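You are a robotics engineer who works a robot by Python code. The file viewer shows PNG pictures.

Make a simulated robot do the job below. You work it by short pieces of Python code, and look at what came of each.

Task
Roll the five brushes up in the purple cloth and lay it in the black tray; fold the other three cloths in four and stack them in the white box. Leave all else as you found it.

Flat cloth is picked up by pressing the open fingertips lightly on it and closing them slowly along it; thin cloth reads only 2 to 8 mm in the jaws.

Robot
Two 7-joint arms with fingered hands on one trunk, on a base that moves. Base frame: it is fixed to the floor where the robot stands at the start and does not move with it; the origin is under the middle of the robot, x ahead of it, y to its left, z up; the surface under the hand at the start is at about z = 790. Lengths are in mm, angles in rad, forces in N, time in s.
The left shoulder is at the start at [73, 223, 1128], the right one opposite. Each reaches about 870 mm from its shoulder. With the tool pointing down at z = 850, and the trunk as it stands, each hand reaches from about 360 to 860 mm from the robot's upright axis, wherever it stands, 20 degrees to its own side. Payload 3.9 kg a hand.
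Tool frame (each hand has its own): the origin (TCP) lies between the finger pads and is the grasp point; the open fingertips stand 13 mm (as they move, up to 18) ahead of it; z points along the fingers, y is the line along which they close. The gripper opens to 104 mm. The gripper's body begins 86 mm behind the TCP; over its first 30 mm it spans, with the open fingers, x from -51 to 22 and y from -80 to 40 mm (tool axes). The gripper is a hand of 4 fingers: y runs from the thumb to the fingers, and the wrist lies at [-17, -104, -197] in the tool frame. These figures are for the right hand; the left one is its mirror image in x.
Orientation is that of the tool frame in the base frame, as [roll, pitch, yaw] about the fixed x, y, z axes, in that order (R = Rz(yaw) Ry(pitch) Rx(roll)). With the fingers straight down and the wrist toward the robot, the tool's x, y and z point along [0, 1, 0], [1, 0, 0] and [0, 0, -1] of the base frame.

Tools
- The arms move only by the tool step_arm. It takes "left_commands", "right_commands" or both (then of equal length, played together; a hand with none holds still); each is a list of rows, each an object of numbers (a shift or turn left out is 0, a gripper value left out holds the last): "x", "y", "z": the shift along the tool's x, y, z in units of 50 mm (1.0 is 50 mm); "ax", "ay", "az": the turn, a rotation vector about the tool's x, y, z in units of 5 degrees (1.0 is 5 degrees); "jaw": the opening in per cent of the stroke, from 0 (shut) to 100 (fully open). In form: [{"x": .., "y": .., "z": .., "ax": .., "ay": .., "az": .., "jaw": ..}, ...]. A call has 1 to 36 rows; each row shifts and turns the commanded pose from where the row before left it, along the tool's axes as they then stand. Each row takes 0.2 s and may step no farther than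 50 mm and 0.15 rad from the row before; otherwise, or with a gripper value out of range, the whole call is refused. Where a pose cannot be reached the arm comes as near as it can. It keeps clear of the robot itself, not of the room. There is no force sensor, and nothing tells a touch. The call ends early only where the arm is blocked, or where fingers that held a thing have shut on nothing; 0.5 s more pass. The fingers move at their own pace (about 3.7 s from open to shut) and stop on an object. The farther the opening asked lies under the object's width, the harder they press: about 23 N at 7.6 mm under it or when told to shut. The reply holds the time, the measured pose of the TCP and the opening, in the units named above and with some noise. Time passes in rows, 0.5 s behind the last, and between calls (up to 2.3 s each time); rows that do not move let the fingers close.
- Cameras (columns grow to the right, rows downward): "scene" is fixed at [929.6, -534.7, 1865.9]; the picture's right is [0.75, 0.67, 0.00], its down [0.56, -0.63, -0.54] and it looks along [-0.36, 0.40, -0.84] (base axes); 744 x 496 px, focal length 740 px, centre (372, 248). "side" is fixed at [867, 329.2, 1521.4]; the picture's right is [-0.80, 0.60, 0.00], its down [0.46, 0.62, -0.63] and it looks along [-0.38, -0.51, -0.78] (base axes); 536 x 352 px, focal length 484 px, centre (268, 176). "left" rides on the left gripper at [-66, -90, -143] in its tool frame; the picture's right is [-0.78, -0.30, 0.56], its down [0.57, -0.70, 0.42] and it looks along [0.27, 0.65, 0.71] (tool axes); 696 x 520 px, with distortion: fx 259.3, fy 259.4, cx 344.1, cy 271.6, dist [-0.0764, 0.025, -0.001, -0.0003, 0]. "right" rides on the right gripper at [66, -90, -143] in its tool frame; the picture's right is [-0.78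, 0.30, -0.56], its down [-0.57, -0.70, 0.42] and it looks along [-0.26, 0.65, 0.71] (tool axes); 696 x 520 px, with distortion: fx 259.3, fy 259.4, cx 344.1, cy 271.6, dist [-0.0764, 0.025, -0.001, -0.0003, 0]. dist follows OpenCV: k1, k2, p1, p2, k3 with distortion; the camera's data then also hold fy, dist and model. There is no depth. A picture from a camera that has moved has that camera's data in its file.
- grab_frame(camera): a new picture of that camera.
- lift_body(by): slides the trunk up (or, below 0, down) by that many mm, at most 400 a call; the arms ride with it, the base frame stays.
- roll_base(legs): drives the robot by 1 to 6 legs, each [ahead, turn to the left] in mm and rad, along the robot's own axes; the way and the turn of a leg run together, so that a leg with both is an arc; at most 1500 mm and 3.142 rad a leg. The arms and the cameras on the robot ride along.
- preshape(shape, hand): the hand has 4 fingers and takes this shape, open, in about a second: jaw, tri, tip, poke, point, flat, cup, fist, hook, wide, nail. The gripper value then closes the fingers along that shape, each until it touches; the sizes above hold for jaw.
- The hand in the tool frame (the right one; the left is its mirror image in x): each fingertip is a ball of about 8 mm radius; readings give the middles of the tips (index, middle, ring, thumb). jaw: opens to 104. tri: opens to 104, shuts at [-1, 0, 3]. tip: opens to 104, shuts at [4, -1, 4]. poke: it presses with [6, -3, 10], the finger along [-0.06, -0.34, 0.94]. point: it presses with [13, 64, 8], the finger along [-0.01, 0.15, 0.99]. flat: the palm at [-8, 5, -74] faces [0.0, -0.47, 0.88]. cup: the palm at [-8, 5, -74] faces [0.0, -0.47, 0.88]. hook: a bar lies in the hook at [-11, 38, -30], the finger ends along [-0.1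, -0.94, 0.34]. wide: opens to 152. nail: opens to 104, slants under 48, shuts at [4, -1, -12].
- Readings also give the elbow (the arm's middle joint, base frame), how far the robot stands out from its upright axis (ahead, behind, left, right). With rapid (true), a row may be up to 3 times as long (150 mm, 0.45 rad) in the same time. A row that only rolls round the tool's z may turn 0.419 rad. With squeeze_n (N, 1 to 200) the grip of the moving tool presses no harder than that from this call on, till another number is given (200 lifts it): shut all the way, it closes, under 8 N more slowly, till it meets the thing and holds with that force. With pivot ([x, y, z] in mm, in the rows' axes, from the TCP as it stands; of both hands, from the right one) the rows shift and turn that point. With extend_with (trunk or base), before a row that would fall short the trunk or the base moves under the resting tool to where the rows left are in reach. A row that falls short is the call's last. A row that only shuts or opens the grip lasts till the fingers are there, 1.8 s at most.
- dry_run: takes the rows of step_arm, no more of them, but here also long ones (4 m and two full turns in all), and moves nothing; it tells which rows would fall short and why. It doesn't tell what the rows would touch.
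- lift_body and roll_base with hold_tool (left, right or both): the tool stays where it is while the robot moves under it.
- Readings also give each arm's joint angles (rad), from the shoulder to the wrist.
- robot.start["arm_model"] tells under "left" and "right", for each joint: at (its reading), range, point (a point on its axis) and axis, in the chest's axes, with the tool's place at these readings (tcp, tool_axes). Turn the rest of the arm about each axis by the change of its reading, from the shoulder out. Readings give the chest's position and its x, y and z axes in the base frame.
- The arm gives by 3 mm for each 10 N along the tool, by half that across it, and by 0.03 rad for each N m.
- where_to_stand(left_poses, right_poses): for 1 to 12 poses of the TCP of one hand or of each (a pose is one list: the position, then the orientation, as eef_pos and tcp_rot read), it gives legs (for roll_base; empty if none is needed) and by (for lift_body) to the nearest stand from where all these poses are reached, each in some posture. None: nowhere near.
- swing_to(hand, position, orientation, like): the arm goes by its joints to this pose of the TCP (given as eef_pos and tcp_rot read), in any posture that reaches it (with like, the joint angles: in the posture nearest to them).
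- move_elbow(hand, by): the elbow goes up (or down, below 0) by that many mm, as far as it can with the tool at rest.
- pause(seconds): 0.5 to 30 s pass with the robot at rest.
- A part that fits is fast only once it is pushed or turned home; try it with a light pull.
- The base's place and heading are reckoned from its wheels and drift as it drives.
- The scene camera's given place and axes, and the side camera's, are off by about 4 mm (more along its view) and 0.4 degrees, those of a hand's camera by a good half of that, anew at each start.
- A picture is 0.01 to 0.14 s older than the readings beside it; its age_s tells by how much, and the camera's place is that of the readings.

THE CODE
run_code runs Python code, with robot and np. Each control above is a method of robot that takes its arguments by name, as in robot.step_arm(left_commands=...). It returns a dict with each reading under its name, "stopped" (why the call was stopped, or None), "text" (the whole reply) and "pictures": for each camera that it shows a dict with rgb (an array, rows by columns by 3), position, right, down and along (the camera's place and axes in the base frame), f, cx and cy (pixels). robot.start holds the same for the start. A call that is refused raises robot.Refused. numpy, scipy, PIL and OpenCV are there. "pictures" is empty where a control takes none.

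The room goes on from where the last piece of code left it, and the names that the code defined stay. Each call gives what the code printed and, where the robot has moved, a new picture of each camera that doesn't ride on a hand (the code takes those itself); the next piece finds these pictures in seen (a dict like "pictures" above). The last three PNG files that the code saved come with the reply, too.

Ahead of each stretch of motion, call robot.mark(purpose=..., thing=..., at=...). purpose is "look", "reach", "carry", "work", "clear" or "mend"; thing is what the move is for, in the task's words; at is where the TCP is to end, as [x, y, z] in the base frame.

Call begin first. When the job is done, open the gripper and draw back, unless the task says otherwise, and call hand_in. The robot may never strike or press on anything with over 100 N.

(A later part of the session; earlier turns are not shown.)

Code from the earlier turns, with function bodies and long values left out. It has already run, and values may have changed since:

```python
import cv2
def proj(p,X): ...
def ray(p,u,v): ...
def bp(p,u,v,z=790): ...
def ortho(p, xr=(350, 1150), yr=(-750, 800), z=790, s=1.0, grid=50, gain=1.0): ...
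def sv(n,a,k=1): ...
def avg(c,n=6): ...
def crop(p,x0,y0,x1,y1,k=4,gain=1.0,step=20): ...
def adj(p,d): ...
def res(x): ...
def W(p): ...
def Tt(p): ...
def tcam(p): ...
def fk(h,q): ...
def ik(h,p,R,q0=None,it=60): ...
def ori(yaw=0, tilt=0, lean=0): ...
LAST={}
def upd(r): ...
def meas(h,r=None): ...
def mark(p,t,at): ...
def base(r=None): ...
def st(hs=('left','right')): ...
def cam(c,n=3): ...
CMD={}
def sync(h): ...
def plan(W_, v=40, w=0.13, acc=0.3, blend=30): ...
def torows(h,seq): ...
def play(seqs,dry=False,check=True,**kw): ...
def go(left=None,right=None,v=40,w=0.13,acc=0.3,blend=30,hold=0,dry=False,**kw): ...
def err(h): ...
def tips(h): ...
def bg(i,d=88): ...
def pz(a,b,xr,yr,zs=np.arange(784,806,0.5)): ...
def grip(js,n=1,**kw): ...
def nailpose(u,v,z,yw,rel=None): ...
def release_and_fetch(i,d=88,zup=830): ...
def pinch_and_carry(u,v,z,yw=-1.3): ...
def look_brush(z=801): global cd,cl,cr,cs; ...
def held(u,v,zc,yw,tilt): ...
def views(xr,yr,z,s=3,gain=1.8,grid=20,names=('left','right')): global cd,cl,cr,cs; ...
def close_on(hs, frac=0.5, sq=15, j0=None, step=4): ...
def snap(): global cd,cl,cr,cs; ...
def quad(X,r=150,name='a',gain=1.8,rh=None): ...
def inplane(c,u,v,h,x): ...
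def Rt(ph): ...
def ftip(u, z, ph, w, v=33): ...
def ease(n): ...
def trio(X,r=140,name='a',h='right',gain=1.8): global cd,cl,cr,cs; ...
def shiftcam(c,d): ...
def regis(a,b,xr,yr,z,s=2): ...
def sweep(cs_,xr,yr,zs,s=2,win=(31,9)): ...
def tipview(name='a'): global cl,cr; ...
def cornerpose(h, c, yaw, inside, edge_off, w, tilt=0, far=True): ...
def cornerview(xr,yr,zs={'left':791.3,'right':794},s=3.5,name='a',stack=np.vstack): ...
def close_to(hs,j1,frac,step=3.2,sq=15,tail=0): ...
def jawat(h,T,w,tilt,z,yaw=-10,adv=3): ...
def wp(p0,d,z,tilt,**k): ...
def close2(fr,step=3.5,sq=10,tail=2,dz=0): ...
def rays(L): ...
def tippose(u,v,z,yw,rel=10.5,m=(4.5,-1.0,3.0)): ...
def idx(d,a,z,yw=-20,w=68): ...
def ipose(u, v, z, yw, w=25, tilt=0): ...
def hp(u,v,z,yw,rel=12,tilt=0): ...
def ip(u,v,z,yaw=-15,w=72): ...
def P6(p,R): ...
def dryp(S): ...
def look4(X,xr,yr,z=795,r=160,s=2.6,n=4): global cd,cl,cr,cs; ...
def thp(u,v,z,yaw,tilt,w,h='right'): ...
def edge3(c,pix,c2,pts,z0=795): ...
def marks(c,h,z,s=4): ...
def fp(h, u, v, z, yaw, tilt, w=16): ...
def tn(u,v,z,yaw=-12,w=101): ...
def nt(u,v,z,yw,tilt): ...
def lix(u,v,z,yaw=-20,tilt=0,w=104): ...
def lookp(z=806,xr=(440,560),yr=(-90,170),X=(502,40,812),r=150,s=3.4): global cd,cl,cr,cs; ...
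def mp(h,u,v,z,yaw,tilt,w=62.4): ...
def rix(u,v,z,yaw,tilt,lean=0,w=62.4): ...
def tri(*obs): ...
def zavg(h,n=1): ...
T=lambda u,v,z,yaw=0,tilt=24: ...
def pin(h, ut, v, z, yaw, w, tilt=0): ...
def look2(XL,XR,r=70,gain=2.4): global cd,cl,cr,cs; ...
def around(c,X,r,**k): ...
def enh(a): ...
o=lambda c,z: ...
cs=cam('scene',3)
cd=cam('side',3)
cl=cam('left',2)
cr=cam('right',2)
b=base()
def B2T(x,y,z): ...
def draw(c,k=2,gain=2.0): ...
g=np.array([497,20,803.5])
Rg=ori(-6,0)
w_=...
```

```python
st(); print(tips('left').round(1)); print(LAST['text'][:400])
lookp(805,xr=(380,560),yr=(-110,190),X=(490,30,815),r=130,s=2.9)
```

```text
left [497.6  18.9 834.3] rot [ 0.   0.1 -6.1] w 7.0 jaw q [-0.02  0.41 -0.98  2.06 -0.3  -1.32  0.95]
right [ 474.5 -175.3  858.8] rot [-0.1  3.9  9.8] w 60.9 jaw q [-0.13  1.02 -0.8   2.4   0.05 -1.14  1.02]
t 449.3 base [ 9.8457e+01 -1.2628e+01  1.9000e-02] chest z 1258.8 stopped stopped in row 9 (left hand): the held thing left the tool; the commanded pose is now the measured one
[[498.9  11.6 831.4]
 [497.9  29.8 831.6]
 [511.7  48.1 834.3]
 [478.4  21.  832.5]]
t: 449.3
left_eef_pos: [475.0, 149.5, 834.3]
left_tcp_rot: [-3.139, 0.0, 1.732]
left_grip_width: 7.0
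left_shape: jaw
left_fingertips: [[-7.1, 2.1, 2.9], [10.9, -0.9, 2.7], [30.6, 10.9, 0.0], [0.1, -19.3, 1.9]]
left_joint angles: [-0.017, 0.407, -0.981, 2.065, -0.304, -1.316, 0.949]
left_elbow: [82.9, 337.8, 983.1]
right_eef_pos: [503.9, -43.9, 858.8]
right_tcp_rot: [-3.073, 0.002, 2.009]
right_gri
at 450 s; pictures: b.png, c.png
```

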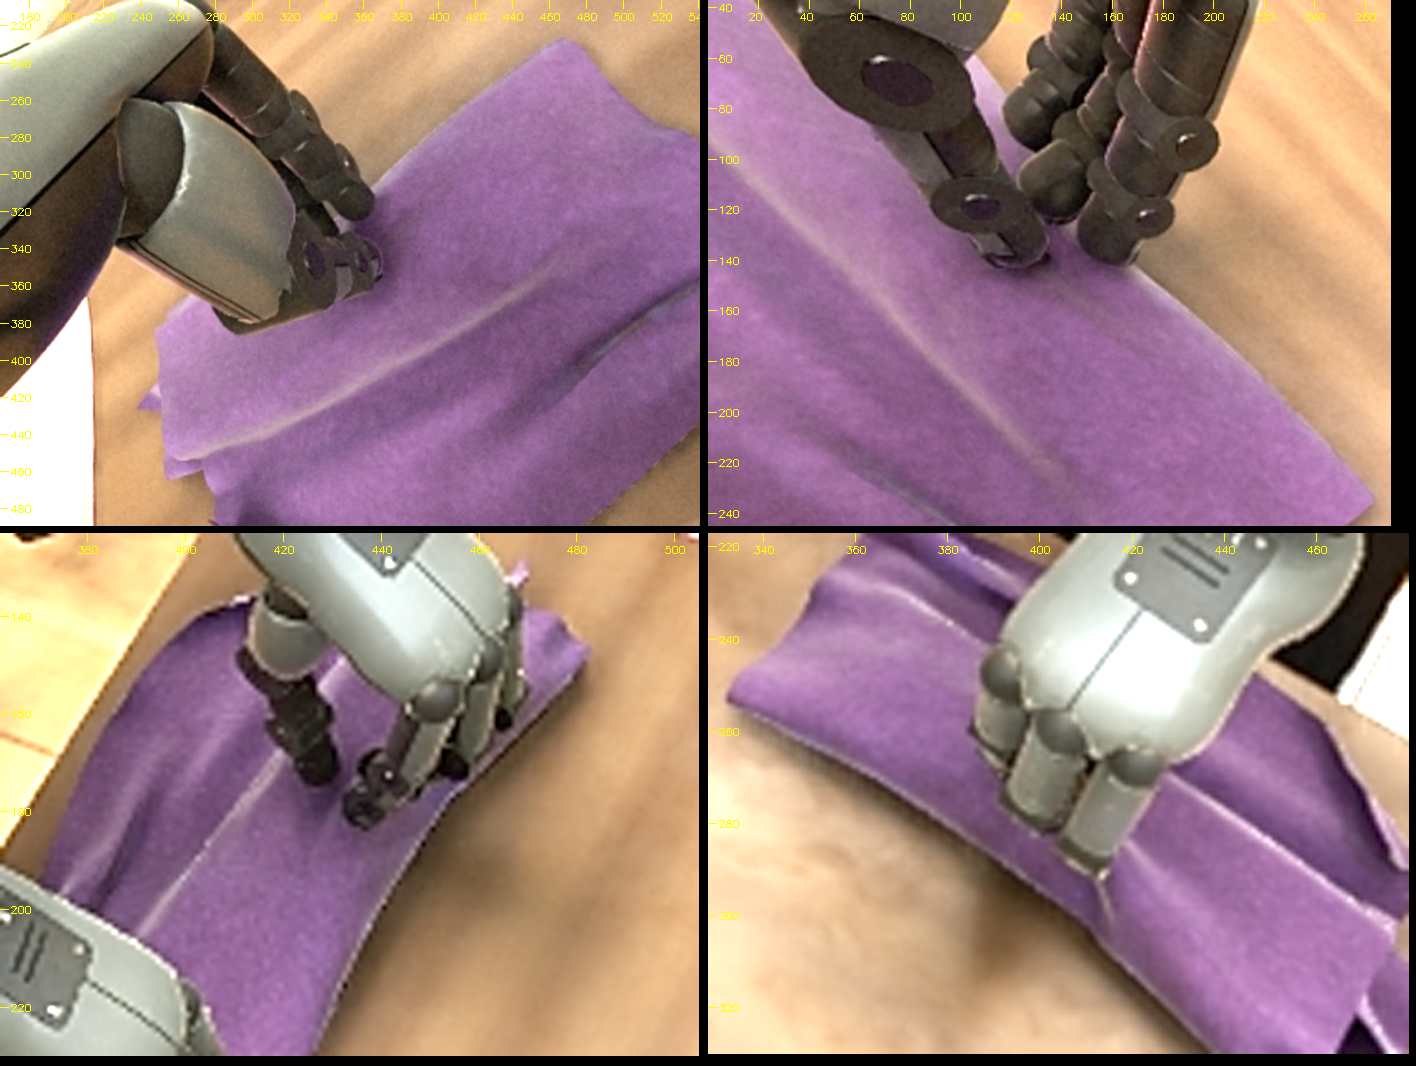

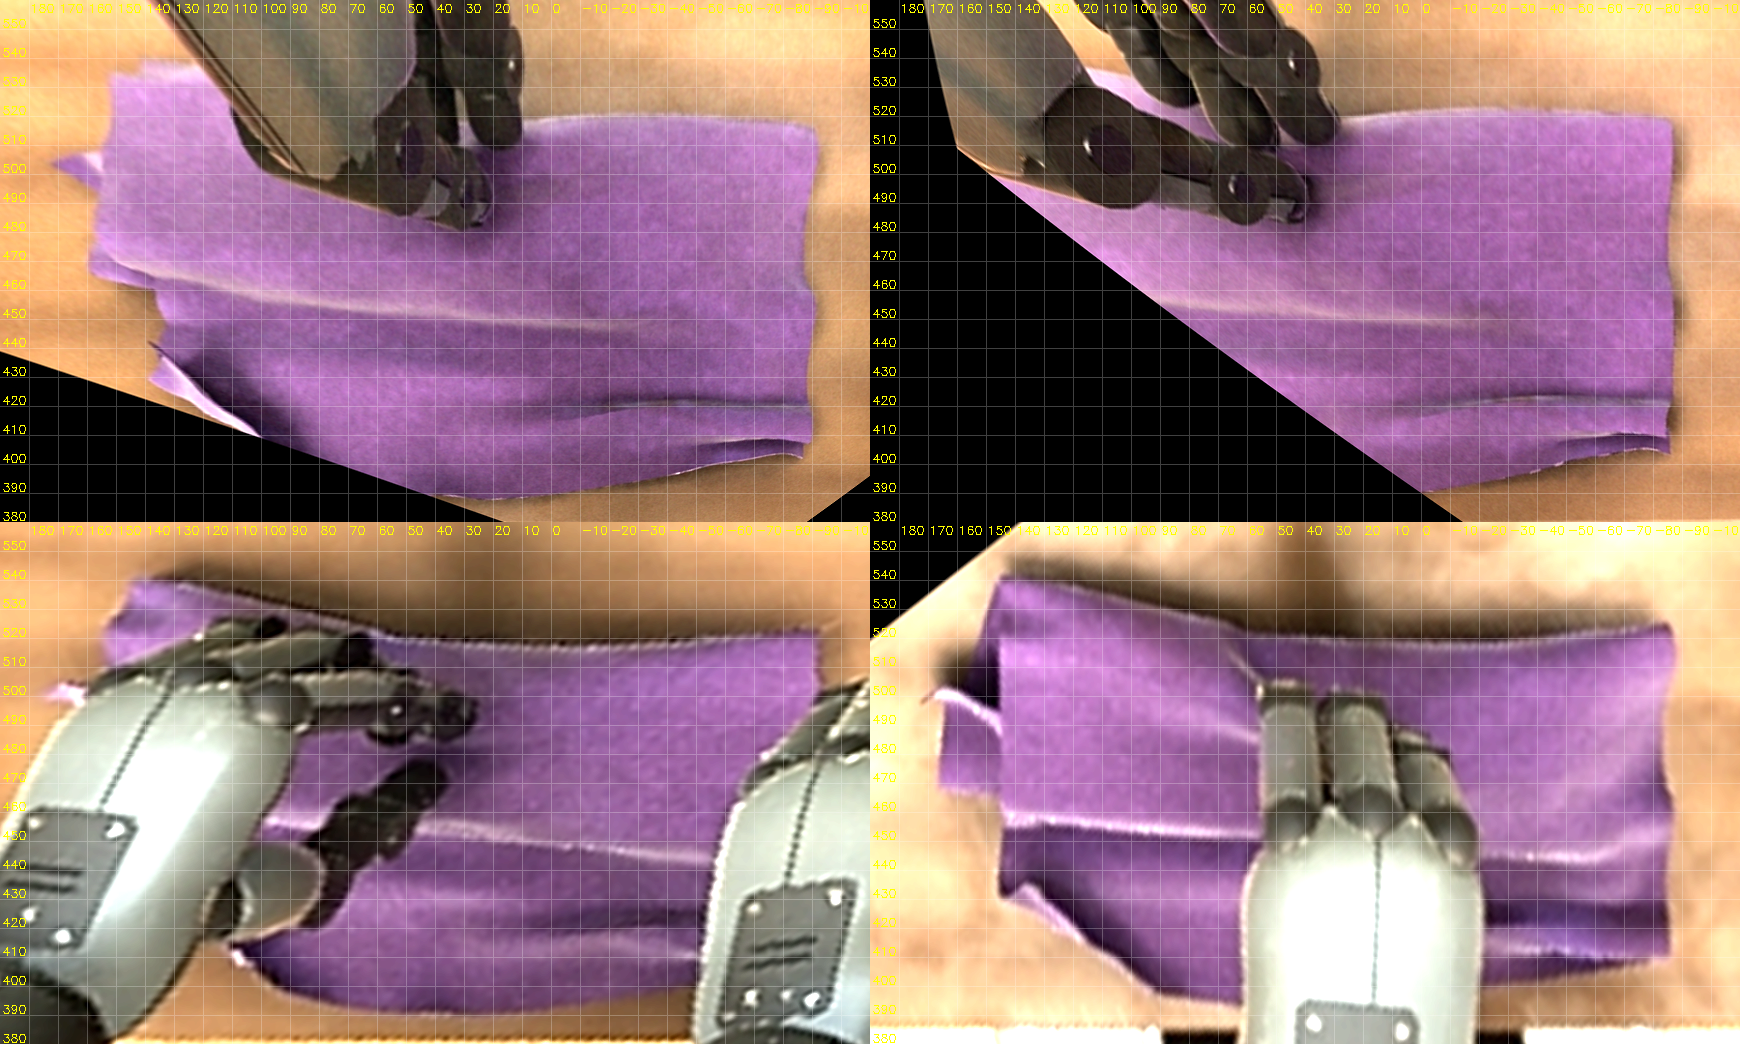

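```python
Rg=ori(-6,-1); g=np.array([494,18,805.2])
mark('mend','purple cloth',g)
p,R=CMD['left']
play({'left':[(p+[0,0,4],R,40),(p+[-1,0,6],R,85)]+[(np.array([494,18,840.]),Rg,85)]*3},squeeze_n=200)
print(LAST['left_grip_width'])
go(left=[dict(p=g,R=Rg,jaw=85,v=9)],v=20)
print(LAST['left_grip_width'],zavg('left'),tips('left').round(1))
d=np.array([Rg[0,1],Rg[1,1],0])
play({'left':[(g-d*0.52*(85-j)*0.8,Rg,j) for j in(80,75,70,65,60,56)]},squeeze_n=20)
print(LAST['left_grip_width'],zavg('left'),tips('left').round(1))
grip({'left':0},1,squeeze_n=20)
print(LAST['t'],LAST['left_grip_width'],zavg('left'),tips('left').round(1))
upd(robot.pause(seconds=1)); print(LAST['left_grip_width'])
lookp(805,xr=(380,560),yr=(-110,190),X=(480,30,810),r=130,s=2.9)
```

```text
88.9
89.1 [-0.71031295  0.59313444  0.3       ] [[543.5   1.  800.2]
 [545.6  24.4 801. ]
 [548.4  47.  804.9]
 [440.4  24.8 803.8]]
59.4 [-0.7029137   0.22751505  1.        ] [[517.4   5.2 802. ]
 [519.1  27.4 801.6]
 [520.1  48.1 806.3]
 [444.5  24.1 804. ]]
454.6 50.4 [ 0.35809946 -0.0627453   3.        ] [[516.    5.7 803.2]
 [517.   27.6 803.3]
 [515.   48.2 807.9]
 [449.6  22.6 805.1]]
49.9
at 456 s; pictures: scene, side, b.png, c.png
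```

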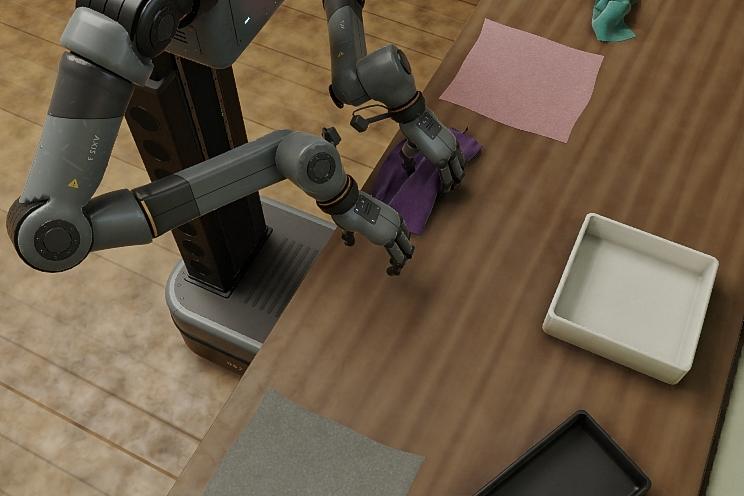

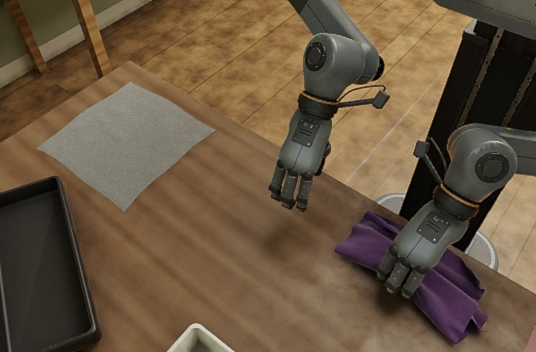

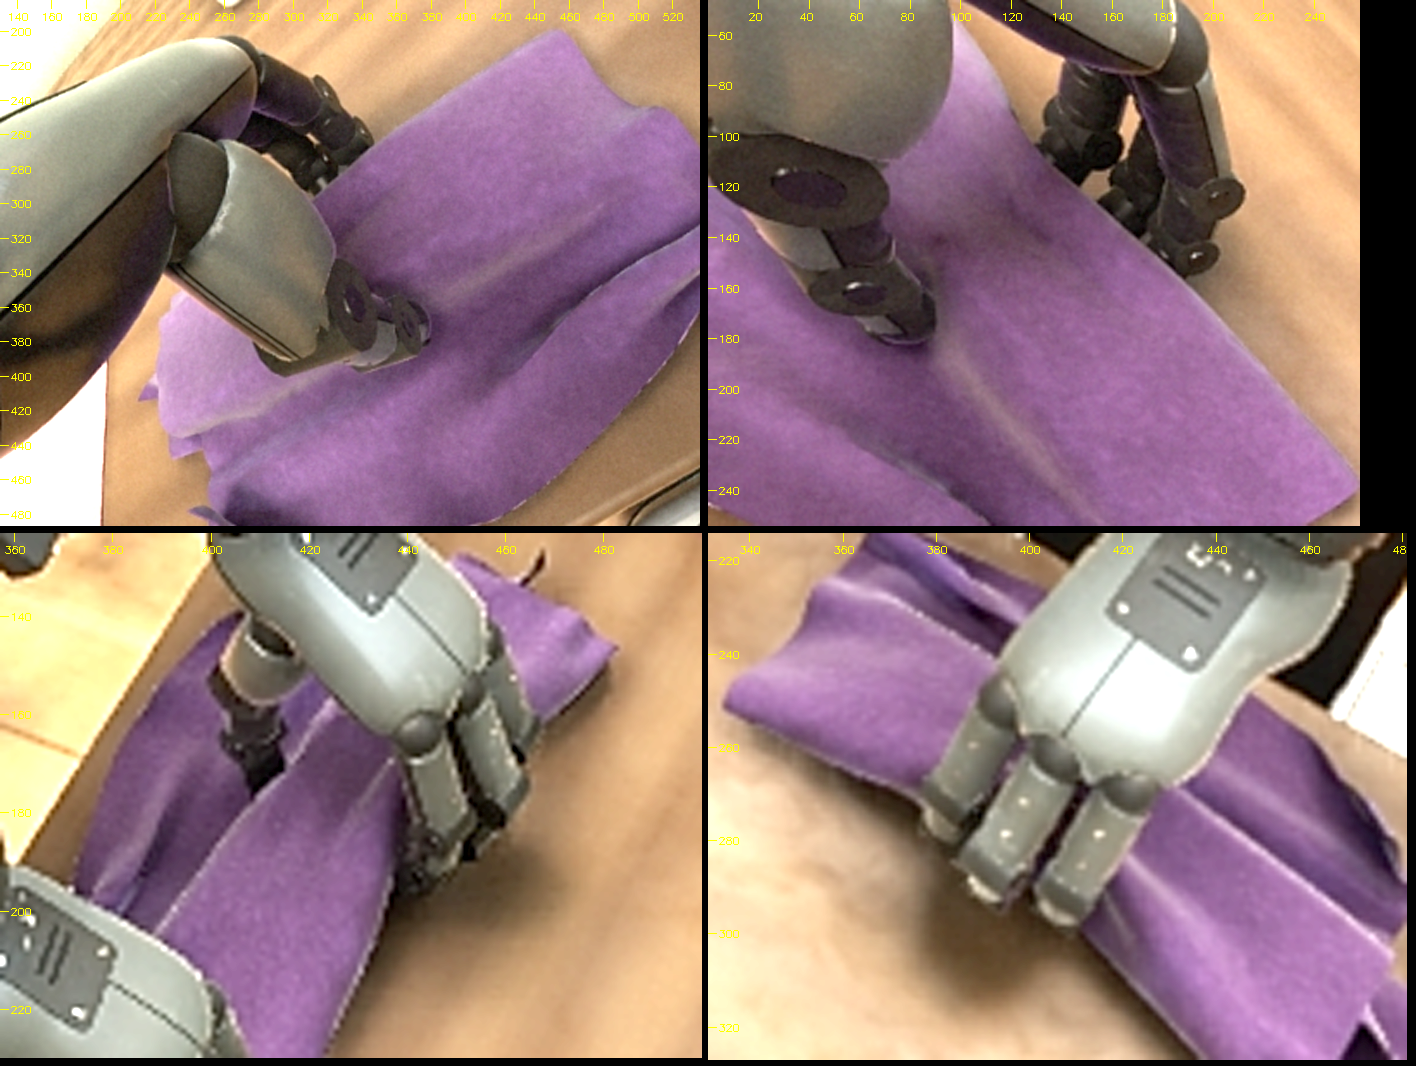

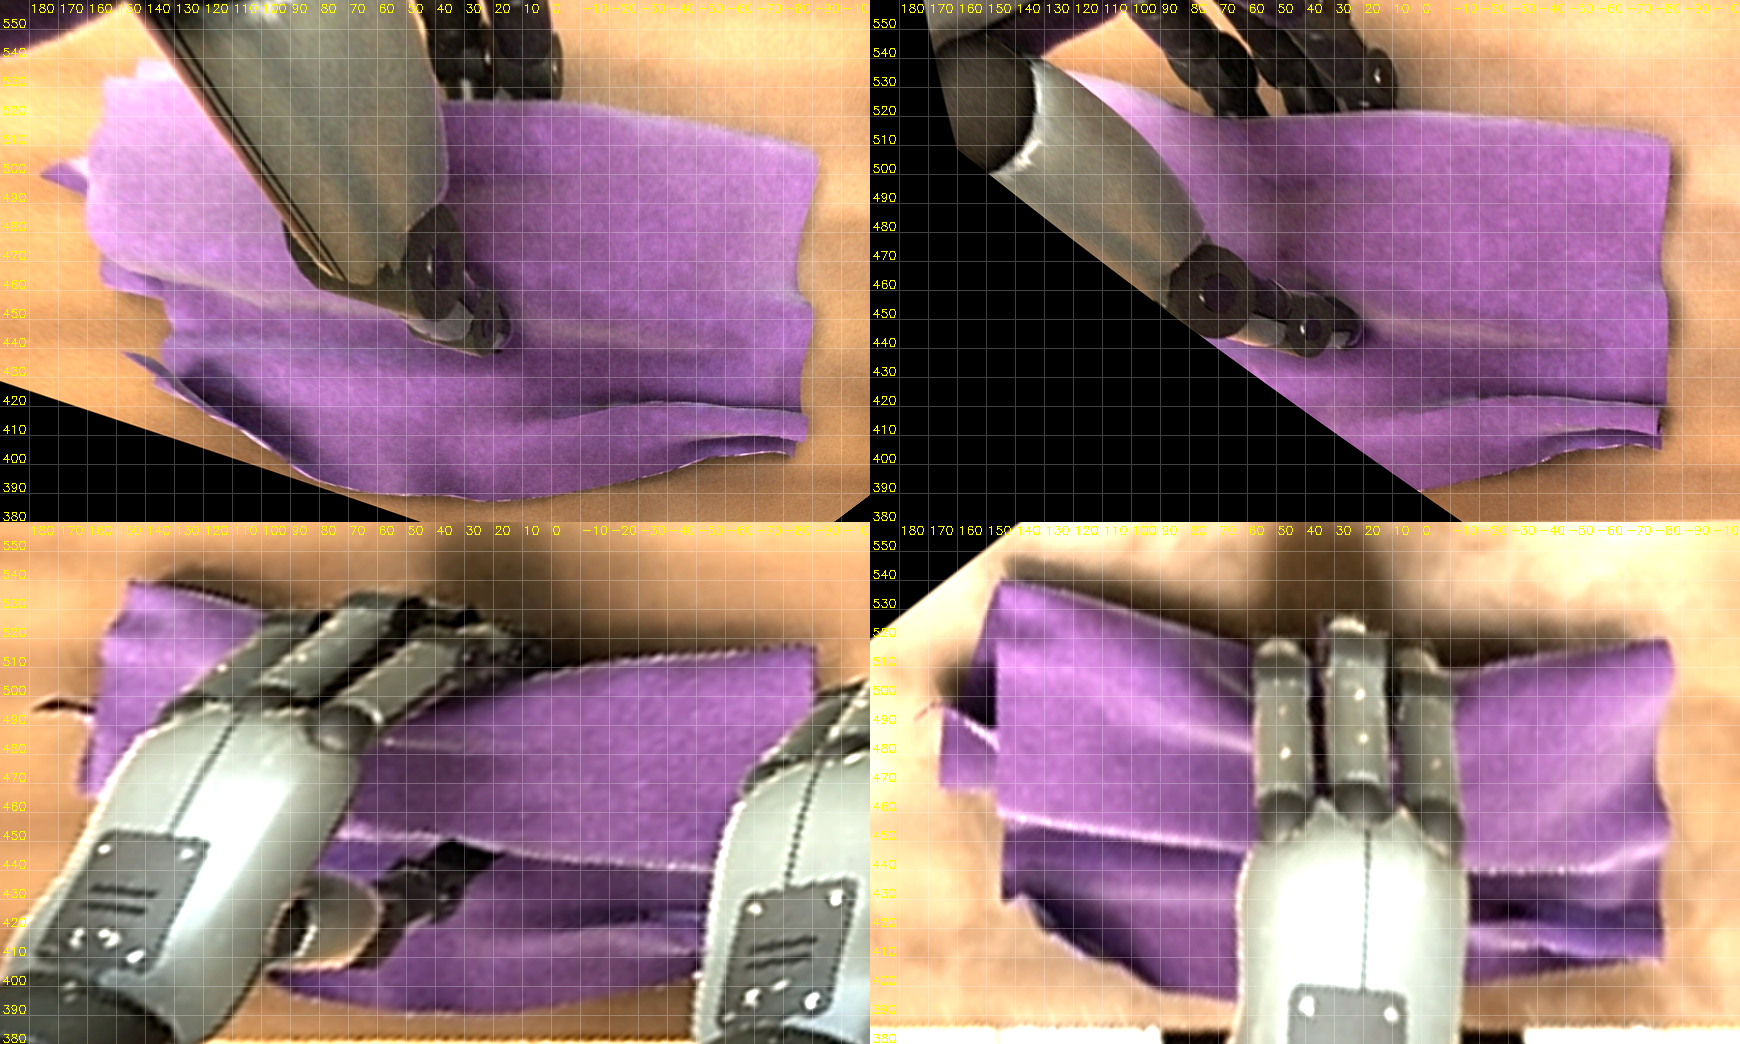

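```python
Rg=ori(-6,0); g=np.array([484,19,802.8])
p,R=CMD['left']
play({'left':[(p+[0,0,1],R,78)]*5+[((p+g)/2,Rg,78),(g,Rg,78)]},squeeze_n=23)
print(LAST['left_grip_width'],zavg('left'),tips('left').round(1))
grip({'left':0},1,squeeze_n=23)
print(LAST['t'],LAST['left_grip_width'],zavg('left'),tips('left').round(1))
upd(robot.pause(seconds=1.5)); print(LAST['left_grip_width'],zavg('left'),tips('left').round(1))
lookp(805,xr=(380,560),yr=(-110,190),X=(480,30,810),r=130,s=2.9)
```

```text
83.4 [-1.27854968 -0.00391094  1.4       ] [[528.7   2.7 800. ]
 [531.2  23.9 800.5]
 [534.5  47.5 804.2]
 [433.8  25.  801.7]]
460.5 48.0 [-0.80536445 -0.54805774  6.1       ] [[498.2   7.5 805.8]
 [499.5  27.7 805.2]
 [497.5  46.7 808.4]
 [435.9  24.2 805.9]]
49.1 [-1.07743785 -0.78465036  4.9       ] [[499.4   8.8 803. ]
 [500.1  27.5 803.5]
 [498.1  46.7 807.6]
 [434.1  25.  805.8]]
at 463 s; pictures: scene, side, b.png, c.png
```

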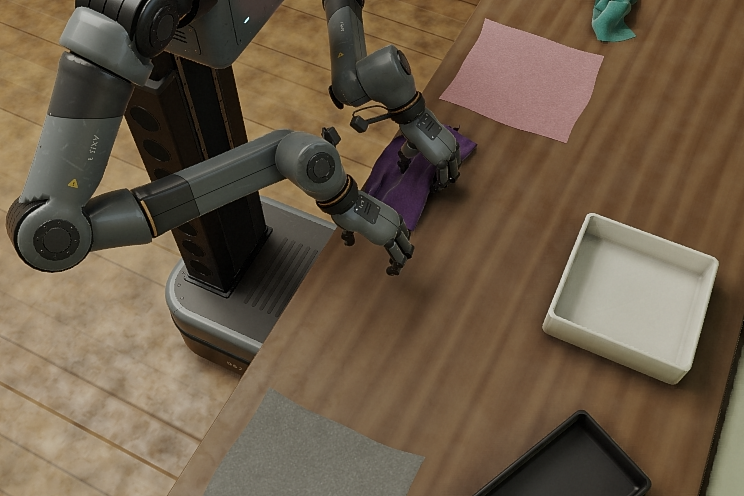

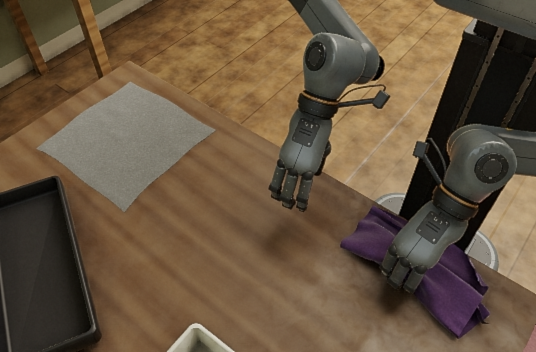

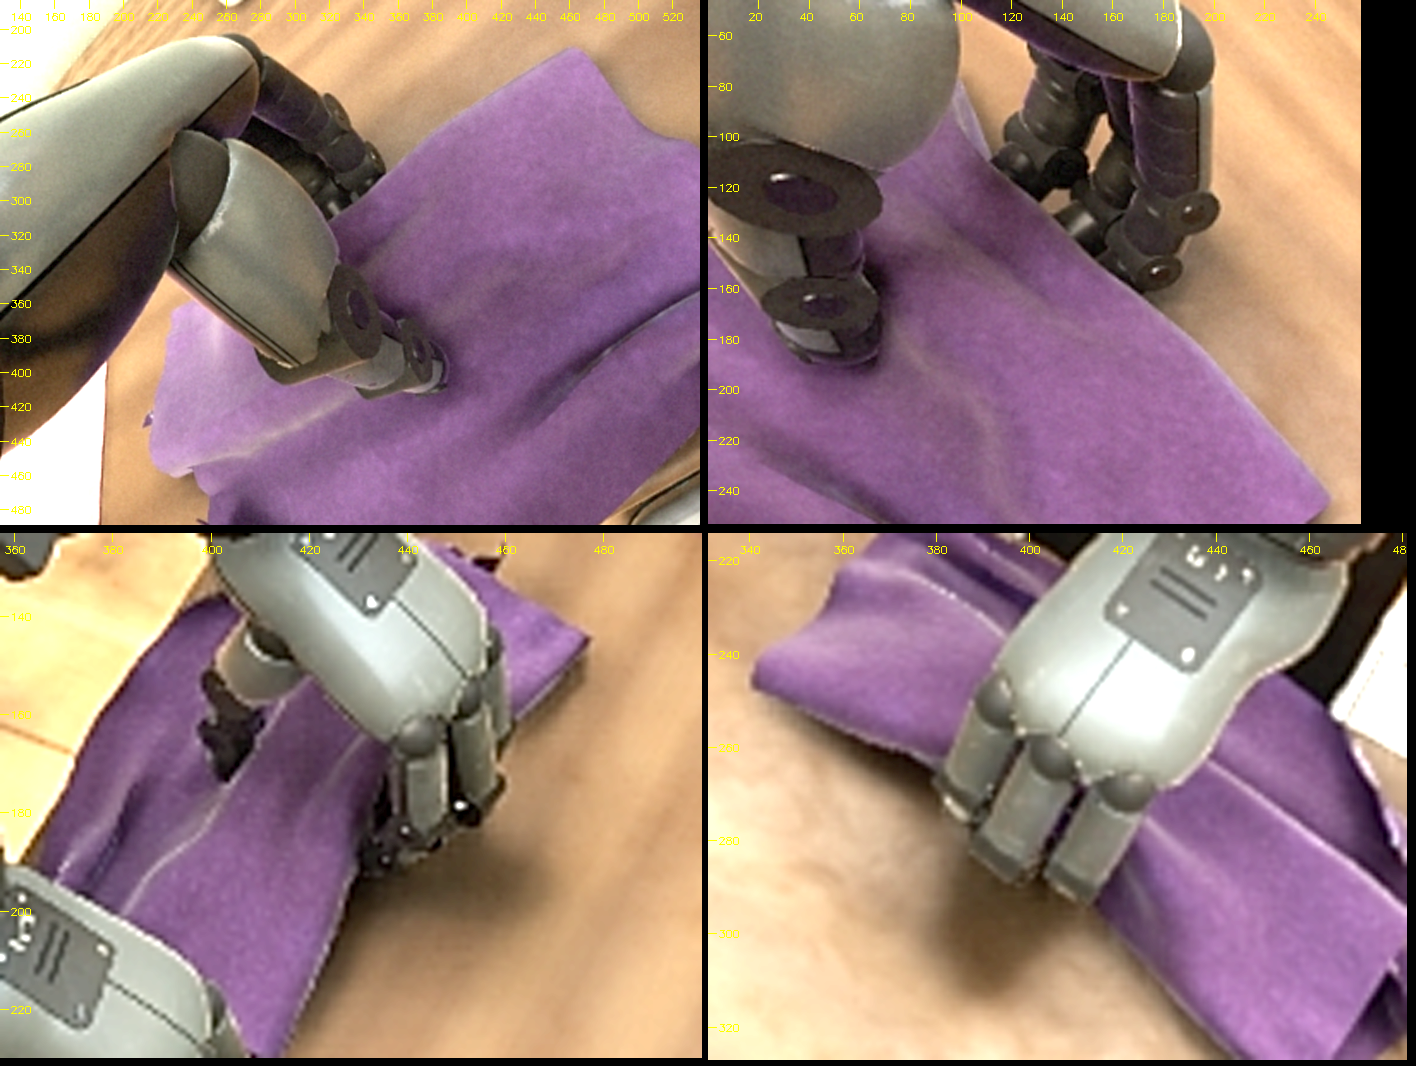

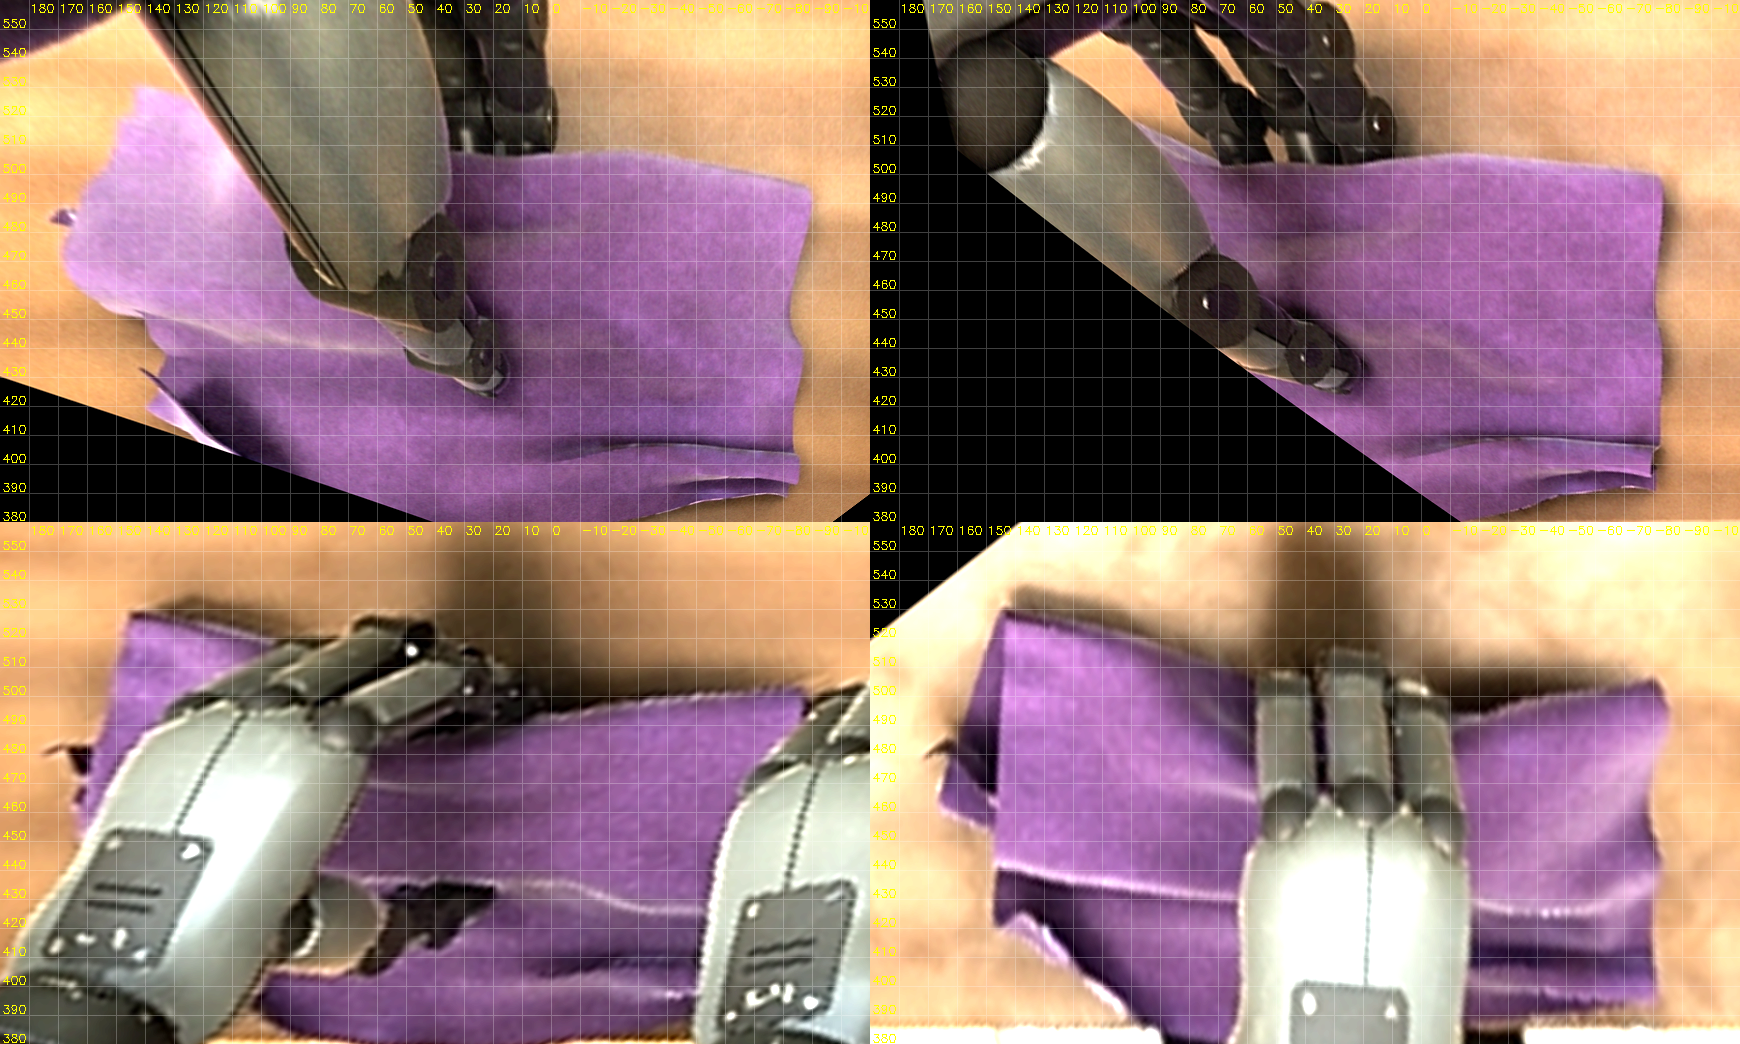

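```python
p,R=CMD['left']
q=np.array([469,20,810.])
play({'left':[(p+[-3,0,4],R,60),(p+[-8,0,6],R,88)]+[(q,R,88)]*4},squeeze_n=200)
gl=np.array([478,81,810.]); Rgl=ori(-20,0)
gr=np.array([468,-33,850.]); Rgr=ori(12,0)
mark('mend','purple cloth',gr-[0,0,45])
go(left=[dict(p=np.array([474,55,814.]),R=ori(-14),r=15),dict(p=gl,R=Rgl)],right=[dict(p=np.array([470,-100,856.]),R=Rgr,jaw=92),dict(p=gr,R=Rgr,jaw=92)],v=25)
st()
lookp(805,xr=(370,550),yr=(-110,190),X=(465,-20,810),r=130,s=2.9)
```

```text
left [477.1  82.  811.1] rot [  0.1   0.1 -19.9] w 90.4 jaw q [-0.1   0.72 -0.92  2.18 -0.11 -1.03  0.78]
right [468.8 -33.2 850.4] rot [-0.1  0.1 11.8] w 94.4 jaw q [ 0.06  0.59 -1.11  2.2  -0.25 -1.36  1.07]
t 468.8 base [ 9.8361e+01 -1.2601e+01  1.9000e-02] chest z 1258.9 stopped None
at 469 s; pictures: scene, side, b.png, c.png
```

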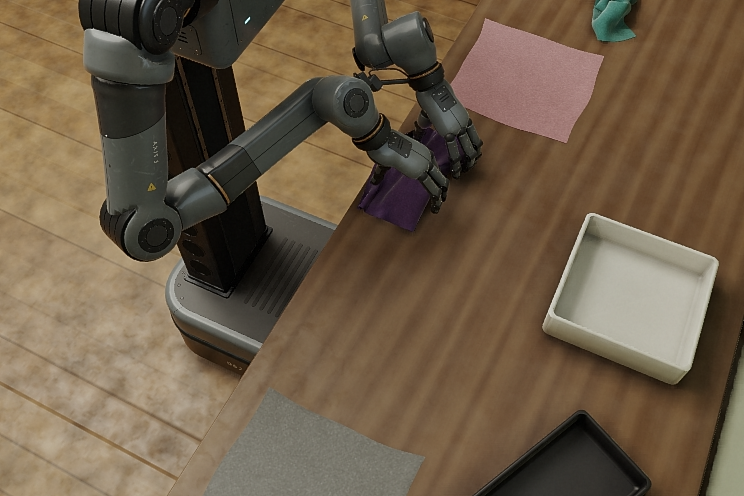

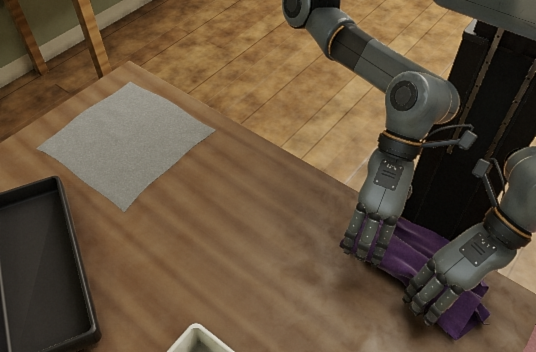

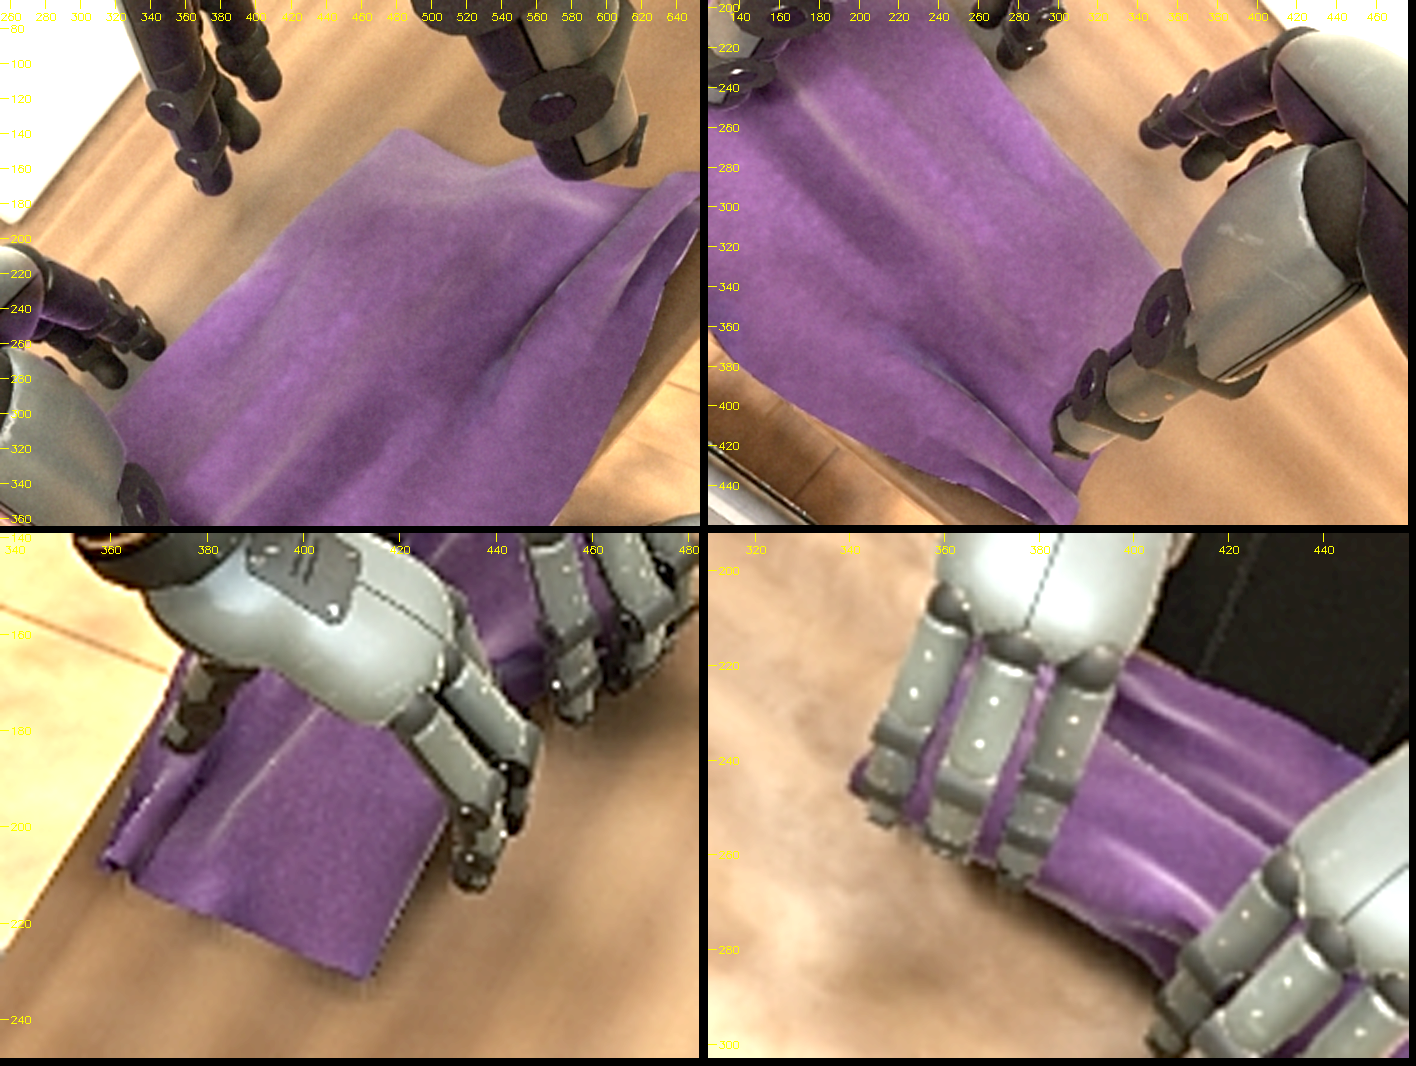

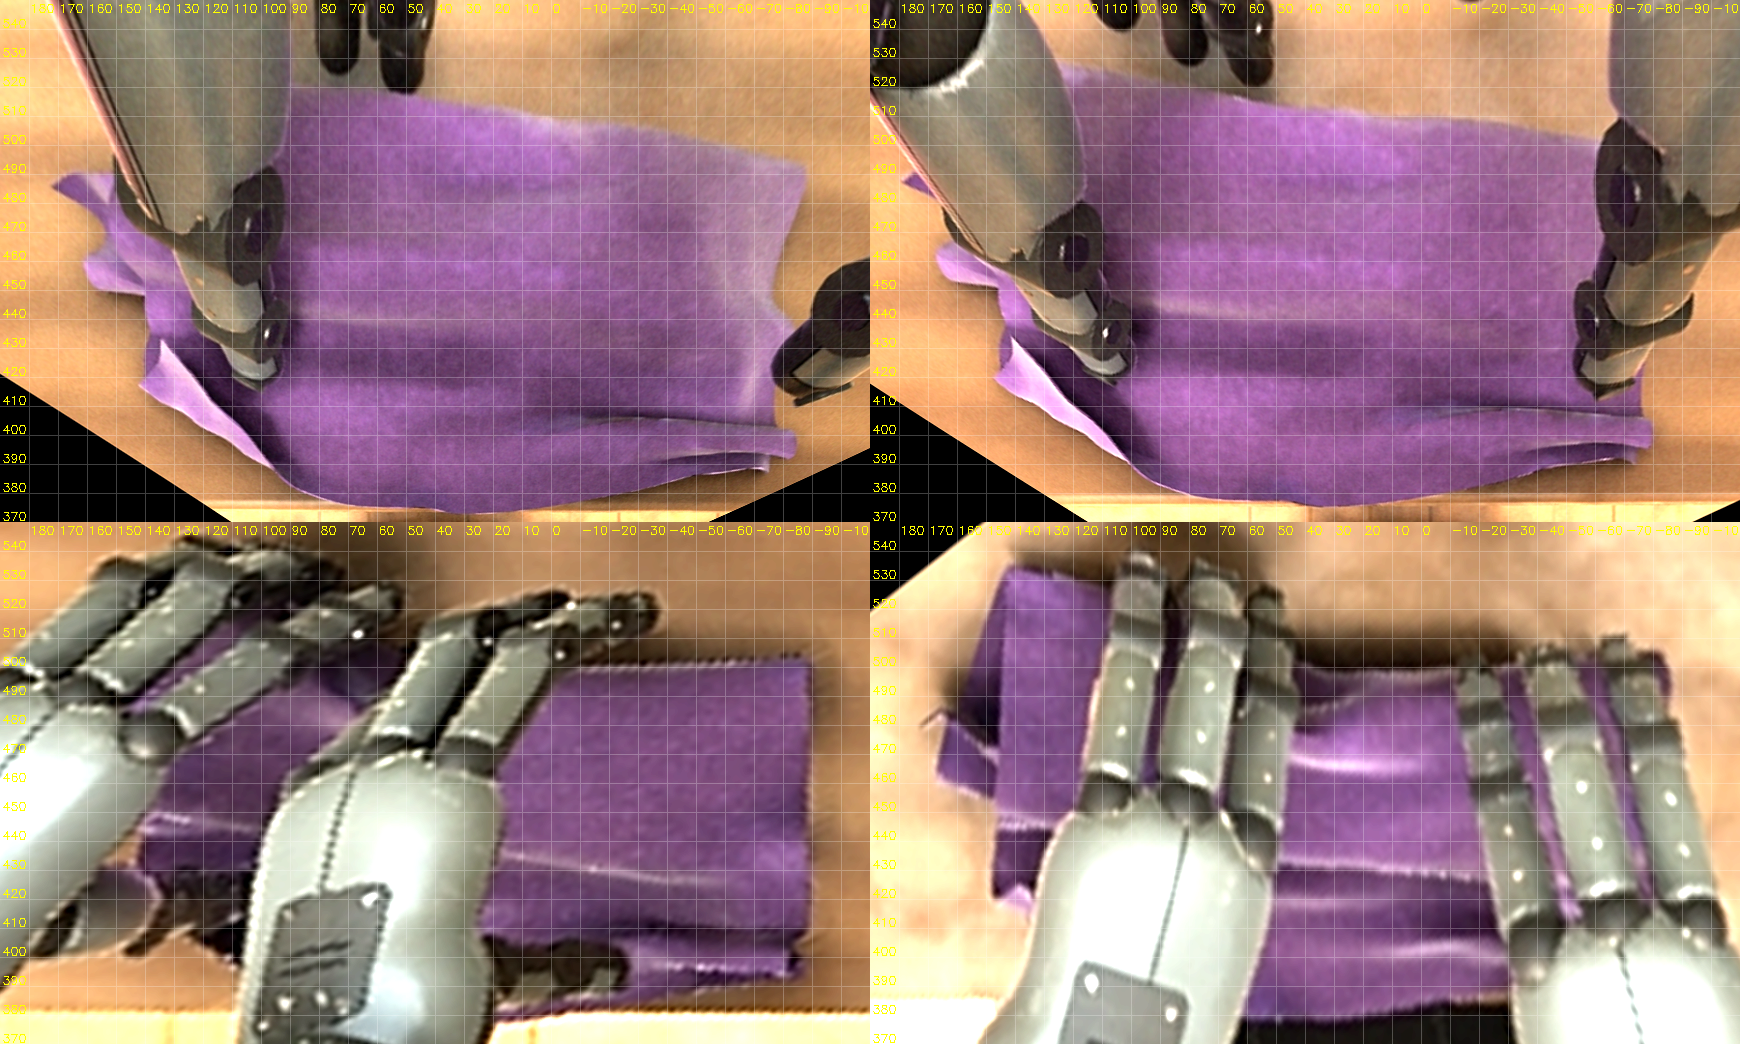

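```python
Rgr=ori(12,-1); gr=np.array([466,-33,804.6])
e0=zavg('right')
go(right=[dict(p=gr,R=Rgr,jaw=92,v=12)],v=20)
print('free',e0,'now',zavg('right'),tips('right').round(1))
grip({'right':0},1,squeeze_n=14)
print(LAST['t'],LAST['right_grip_width'],zavg('right'),tips('right').round(1))
upd(robot.pause(seconds=1)); print(LAST['right_grip_width'],zavg('right'),tips('right').round(1))
lookp(805,xr=(370,550),yr=(-110,190),X=(465,-30,810),r=110,s=2.9)
```

```text
free [ 0.76167285 -0.16917346  0.4       ] now [ 1.4549736  -0.01904998  2.        ] [[519.7  -9.2 802. ]
 [523.6 -32.3 802.2]
 [530.1 -54.5 804.7]
 [412.8 -44.6 805.8]]
475.6 20.9 [ 1.84079656 -0.1245992   3.        ] [[481.2 -22.8 802.2]
 [473.9 -43.  803.4]
 [475.9 -62.  806.6]
 [431.1 -40.4 805.1]]
3.3 [ 0.97180176 -1.02728853  2.9       ] [[470.6 -25.2 801.7]
 [465.2 -44.6 805.5]
 [472.7 -63.1 806.4]
 [443.  -39.5 805.1]]
at 477 s; pictures: scene, side, b.png, c.png
```

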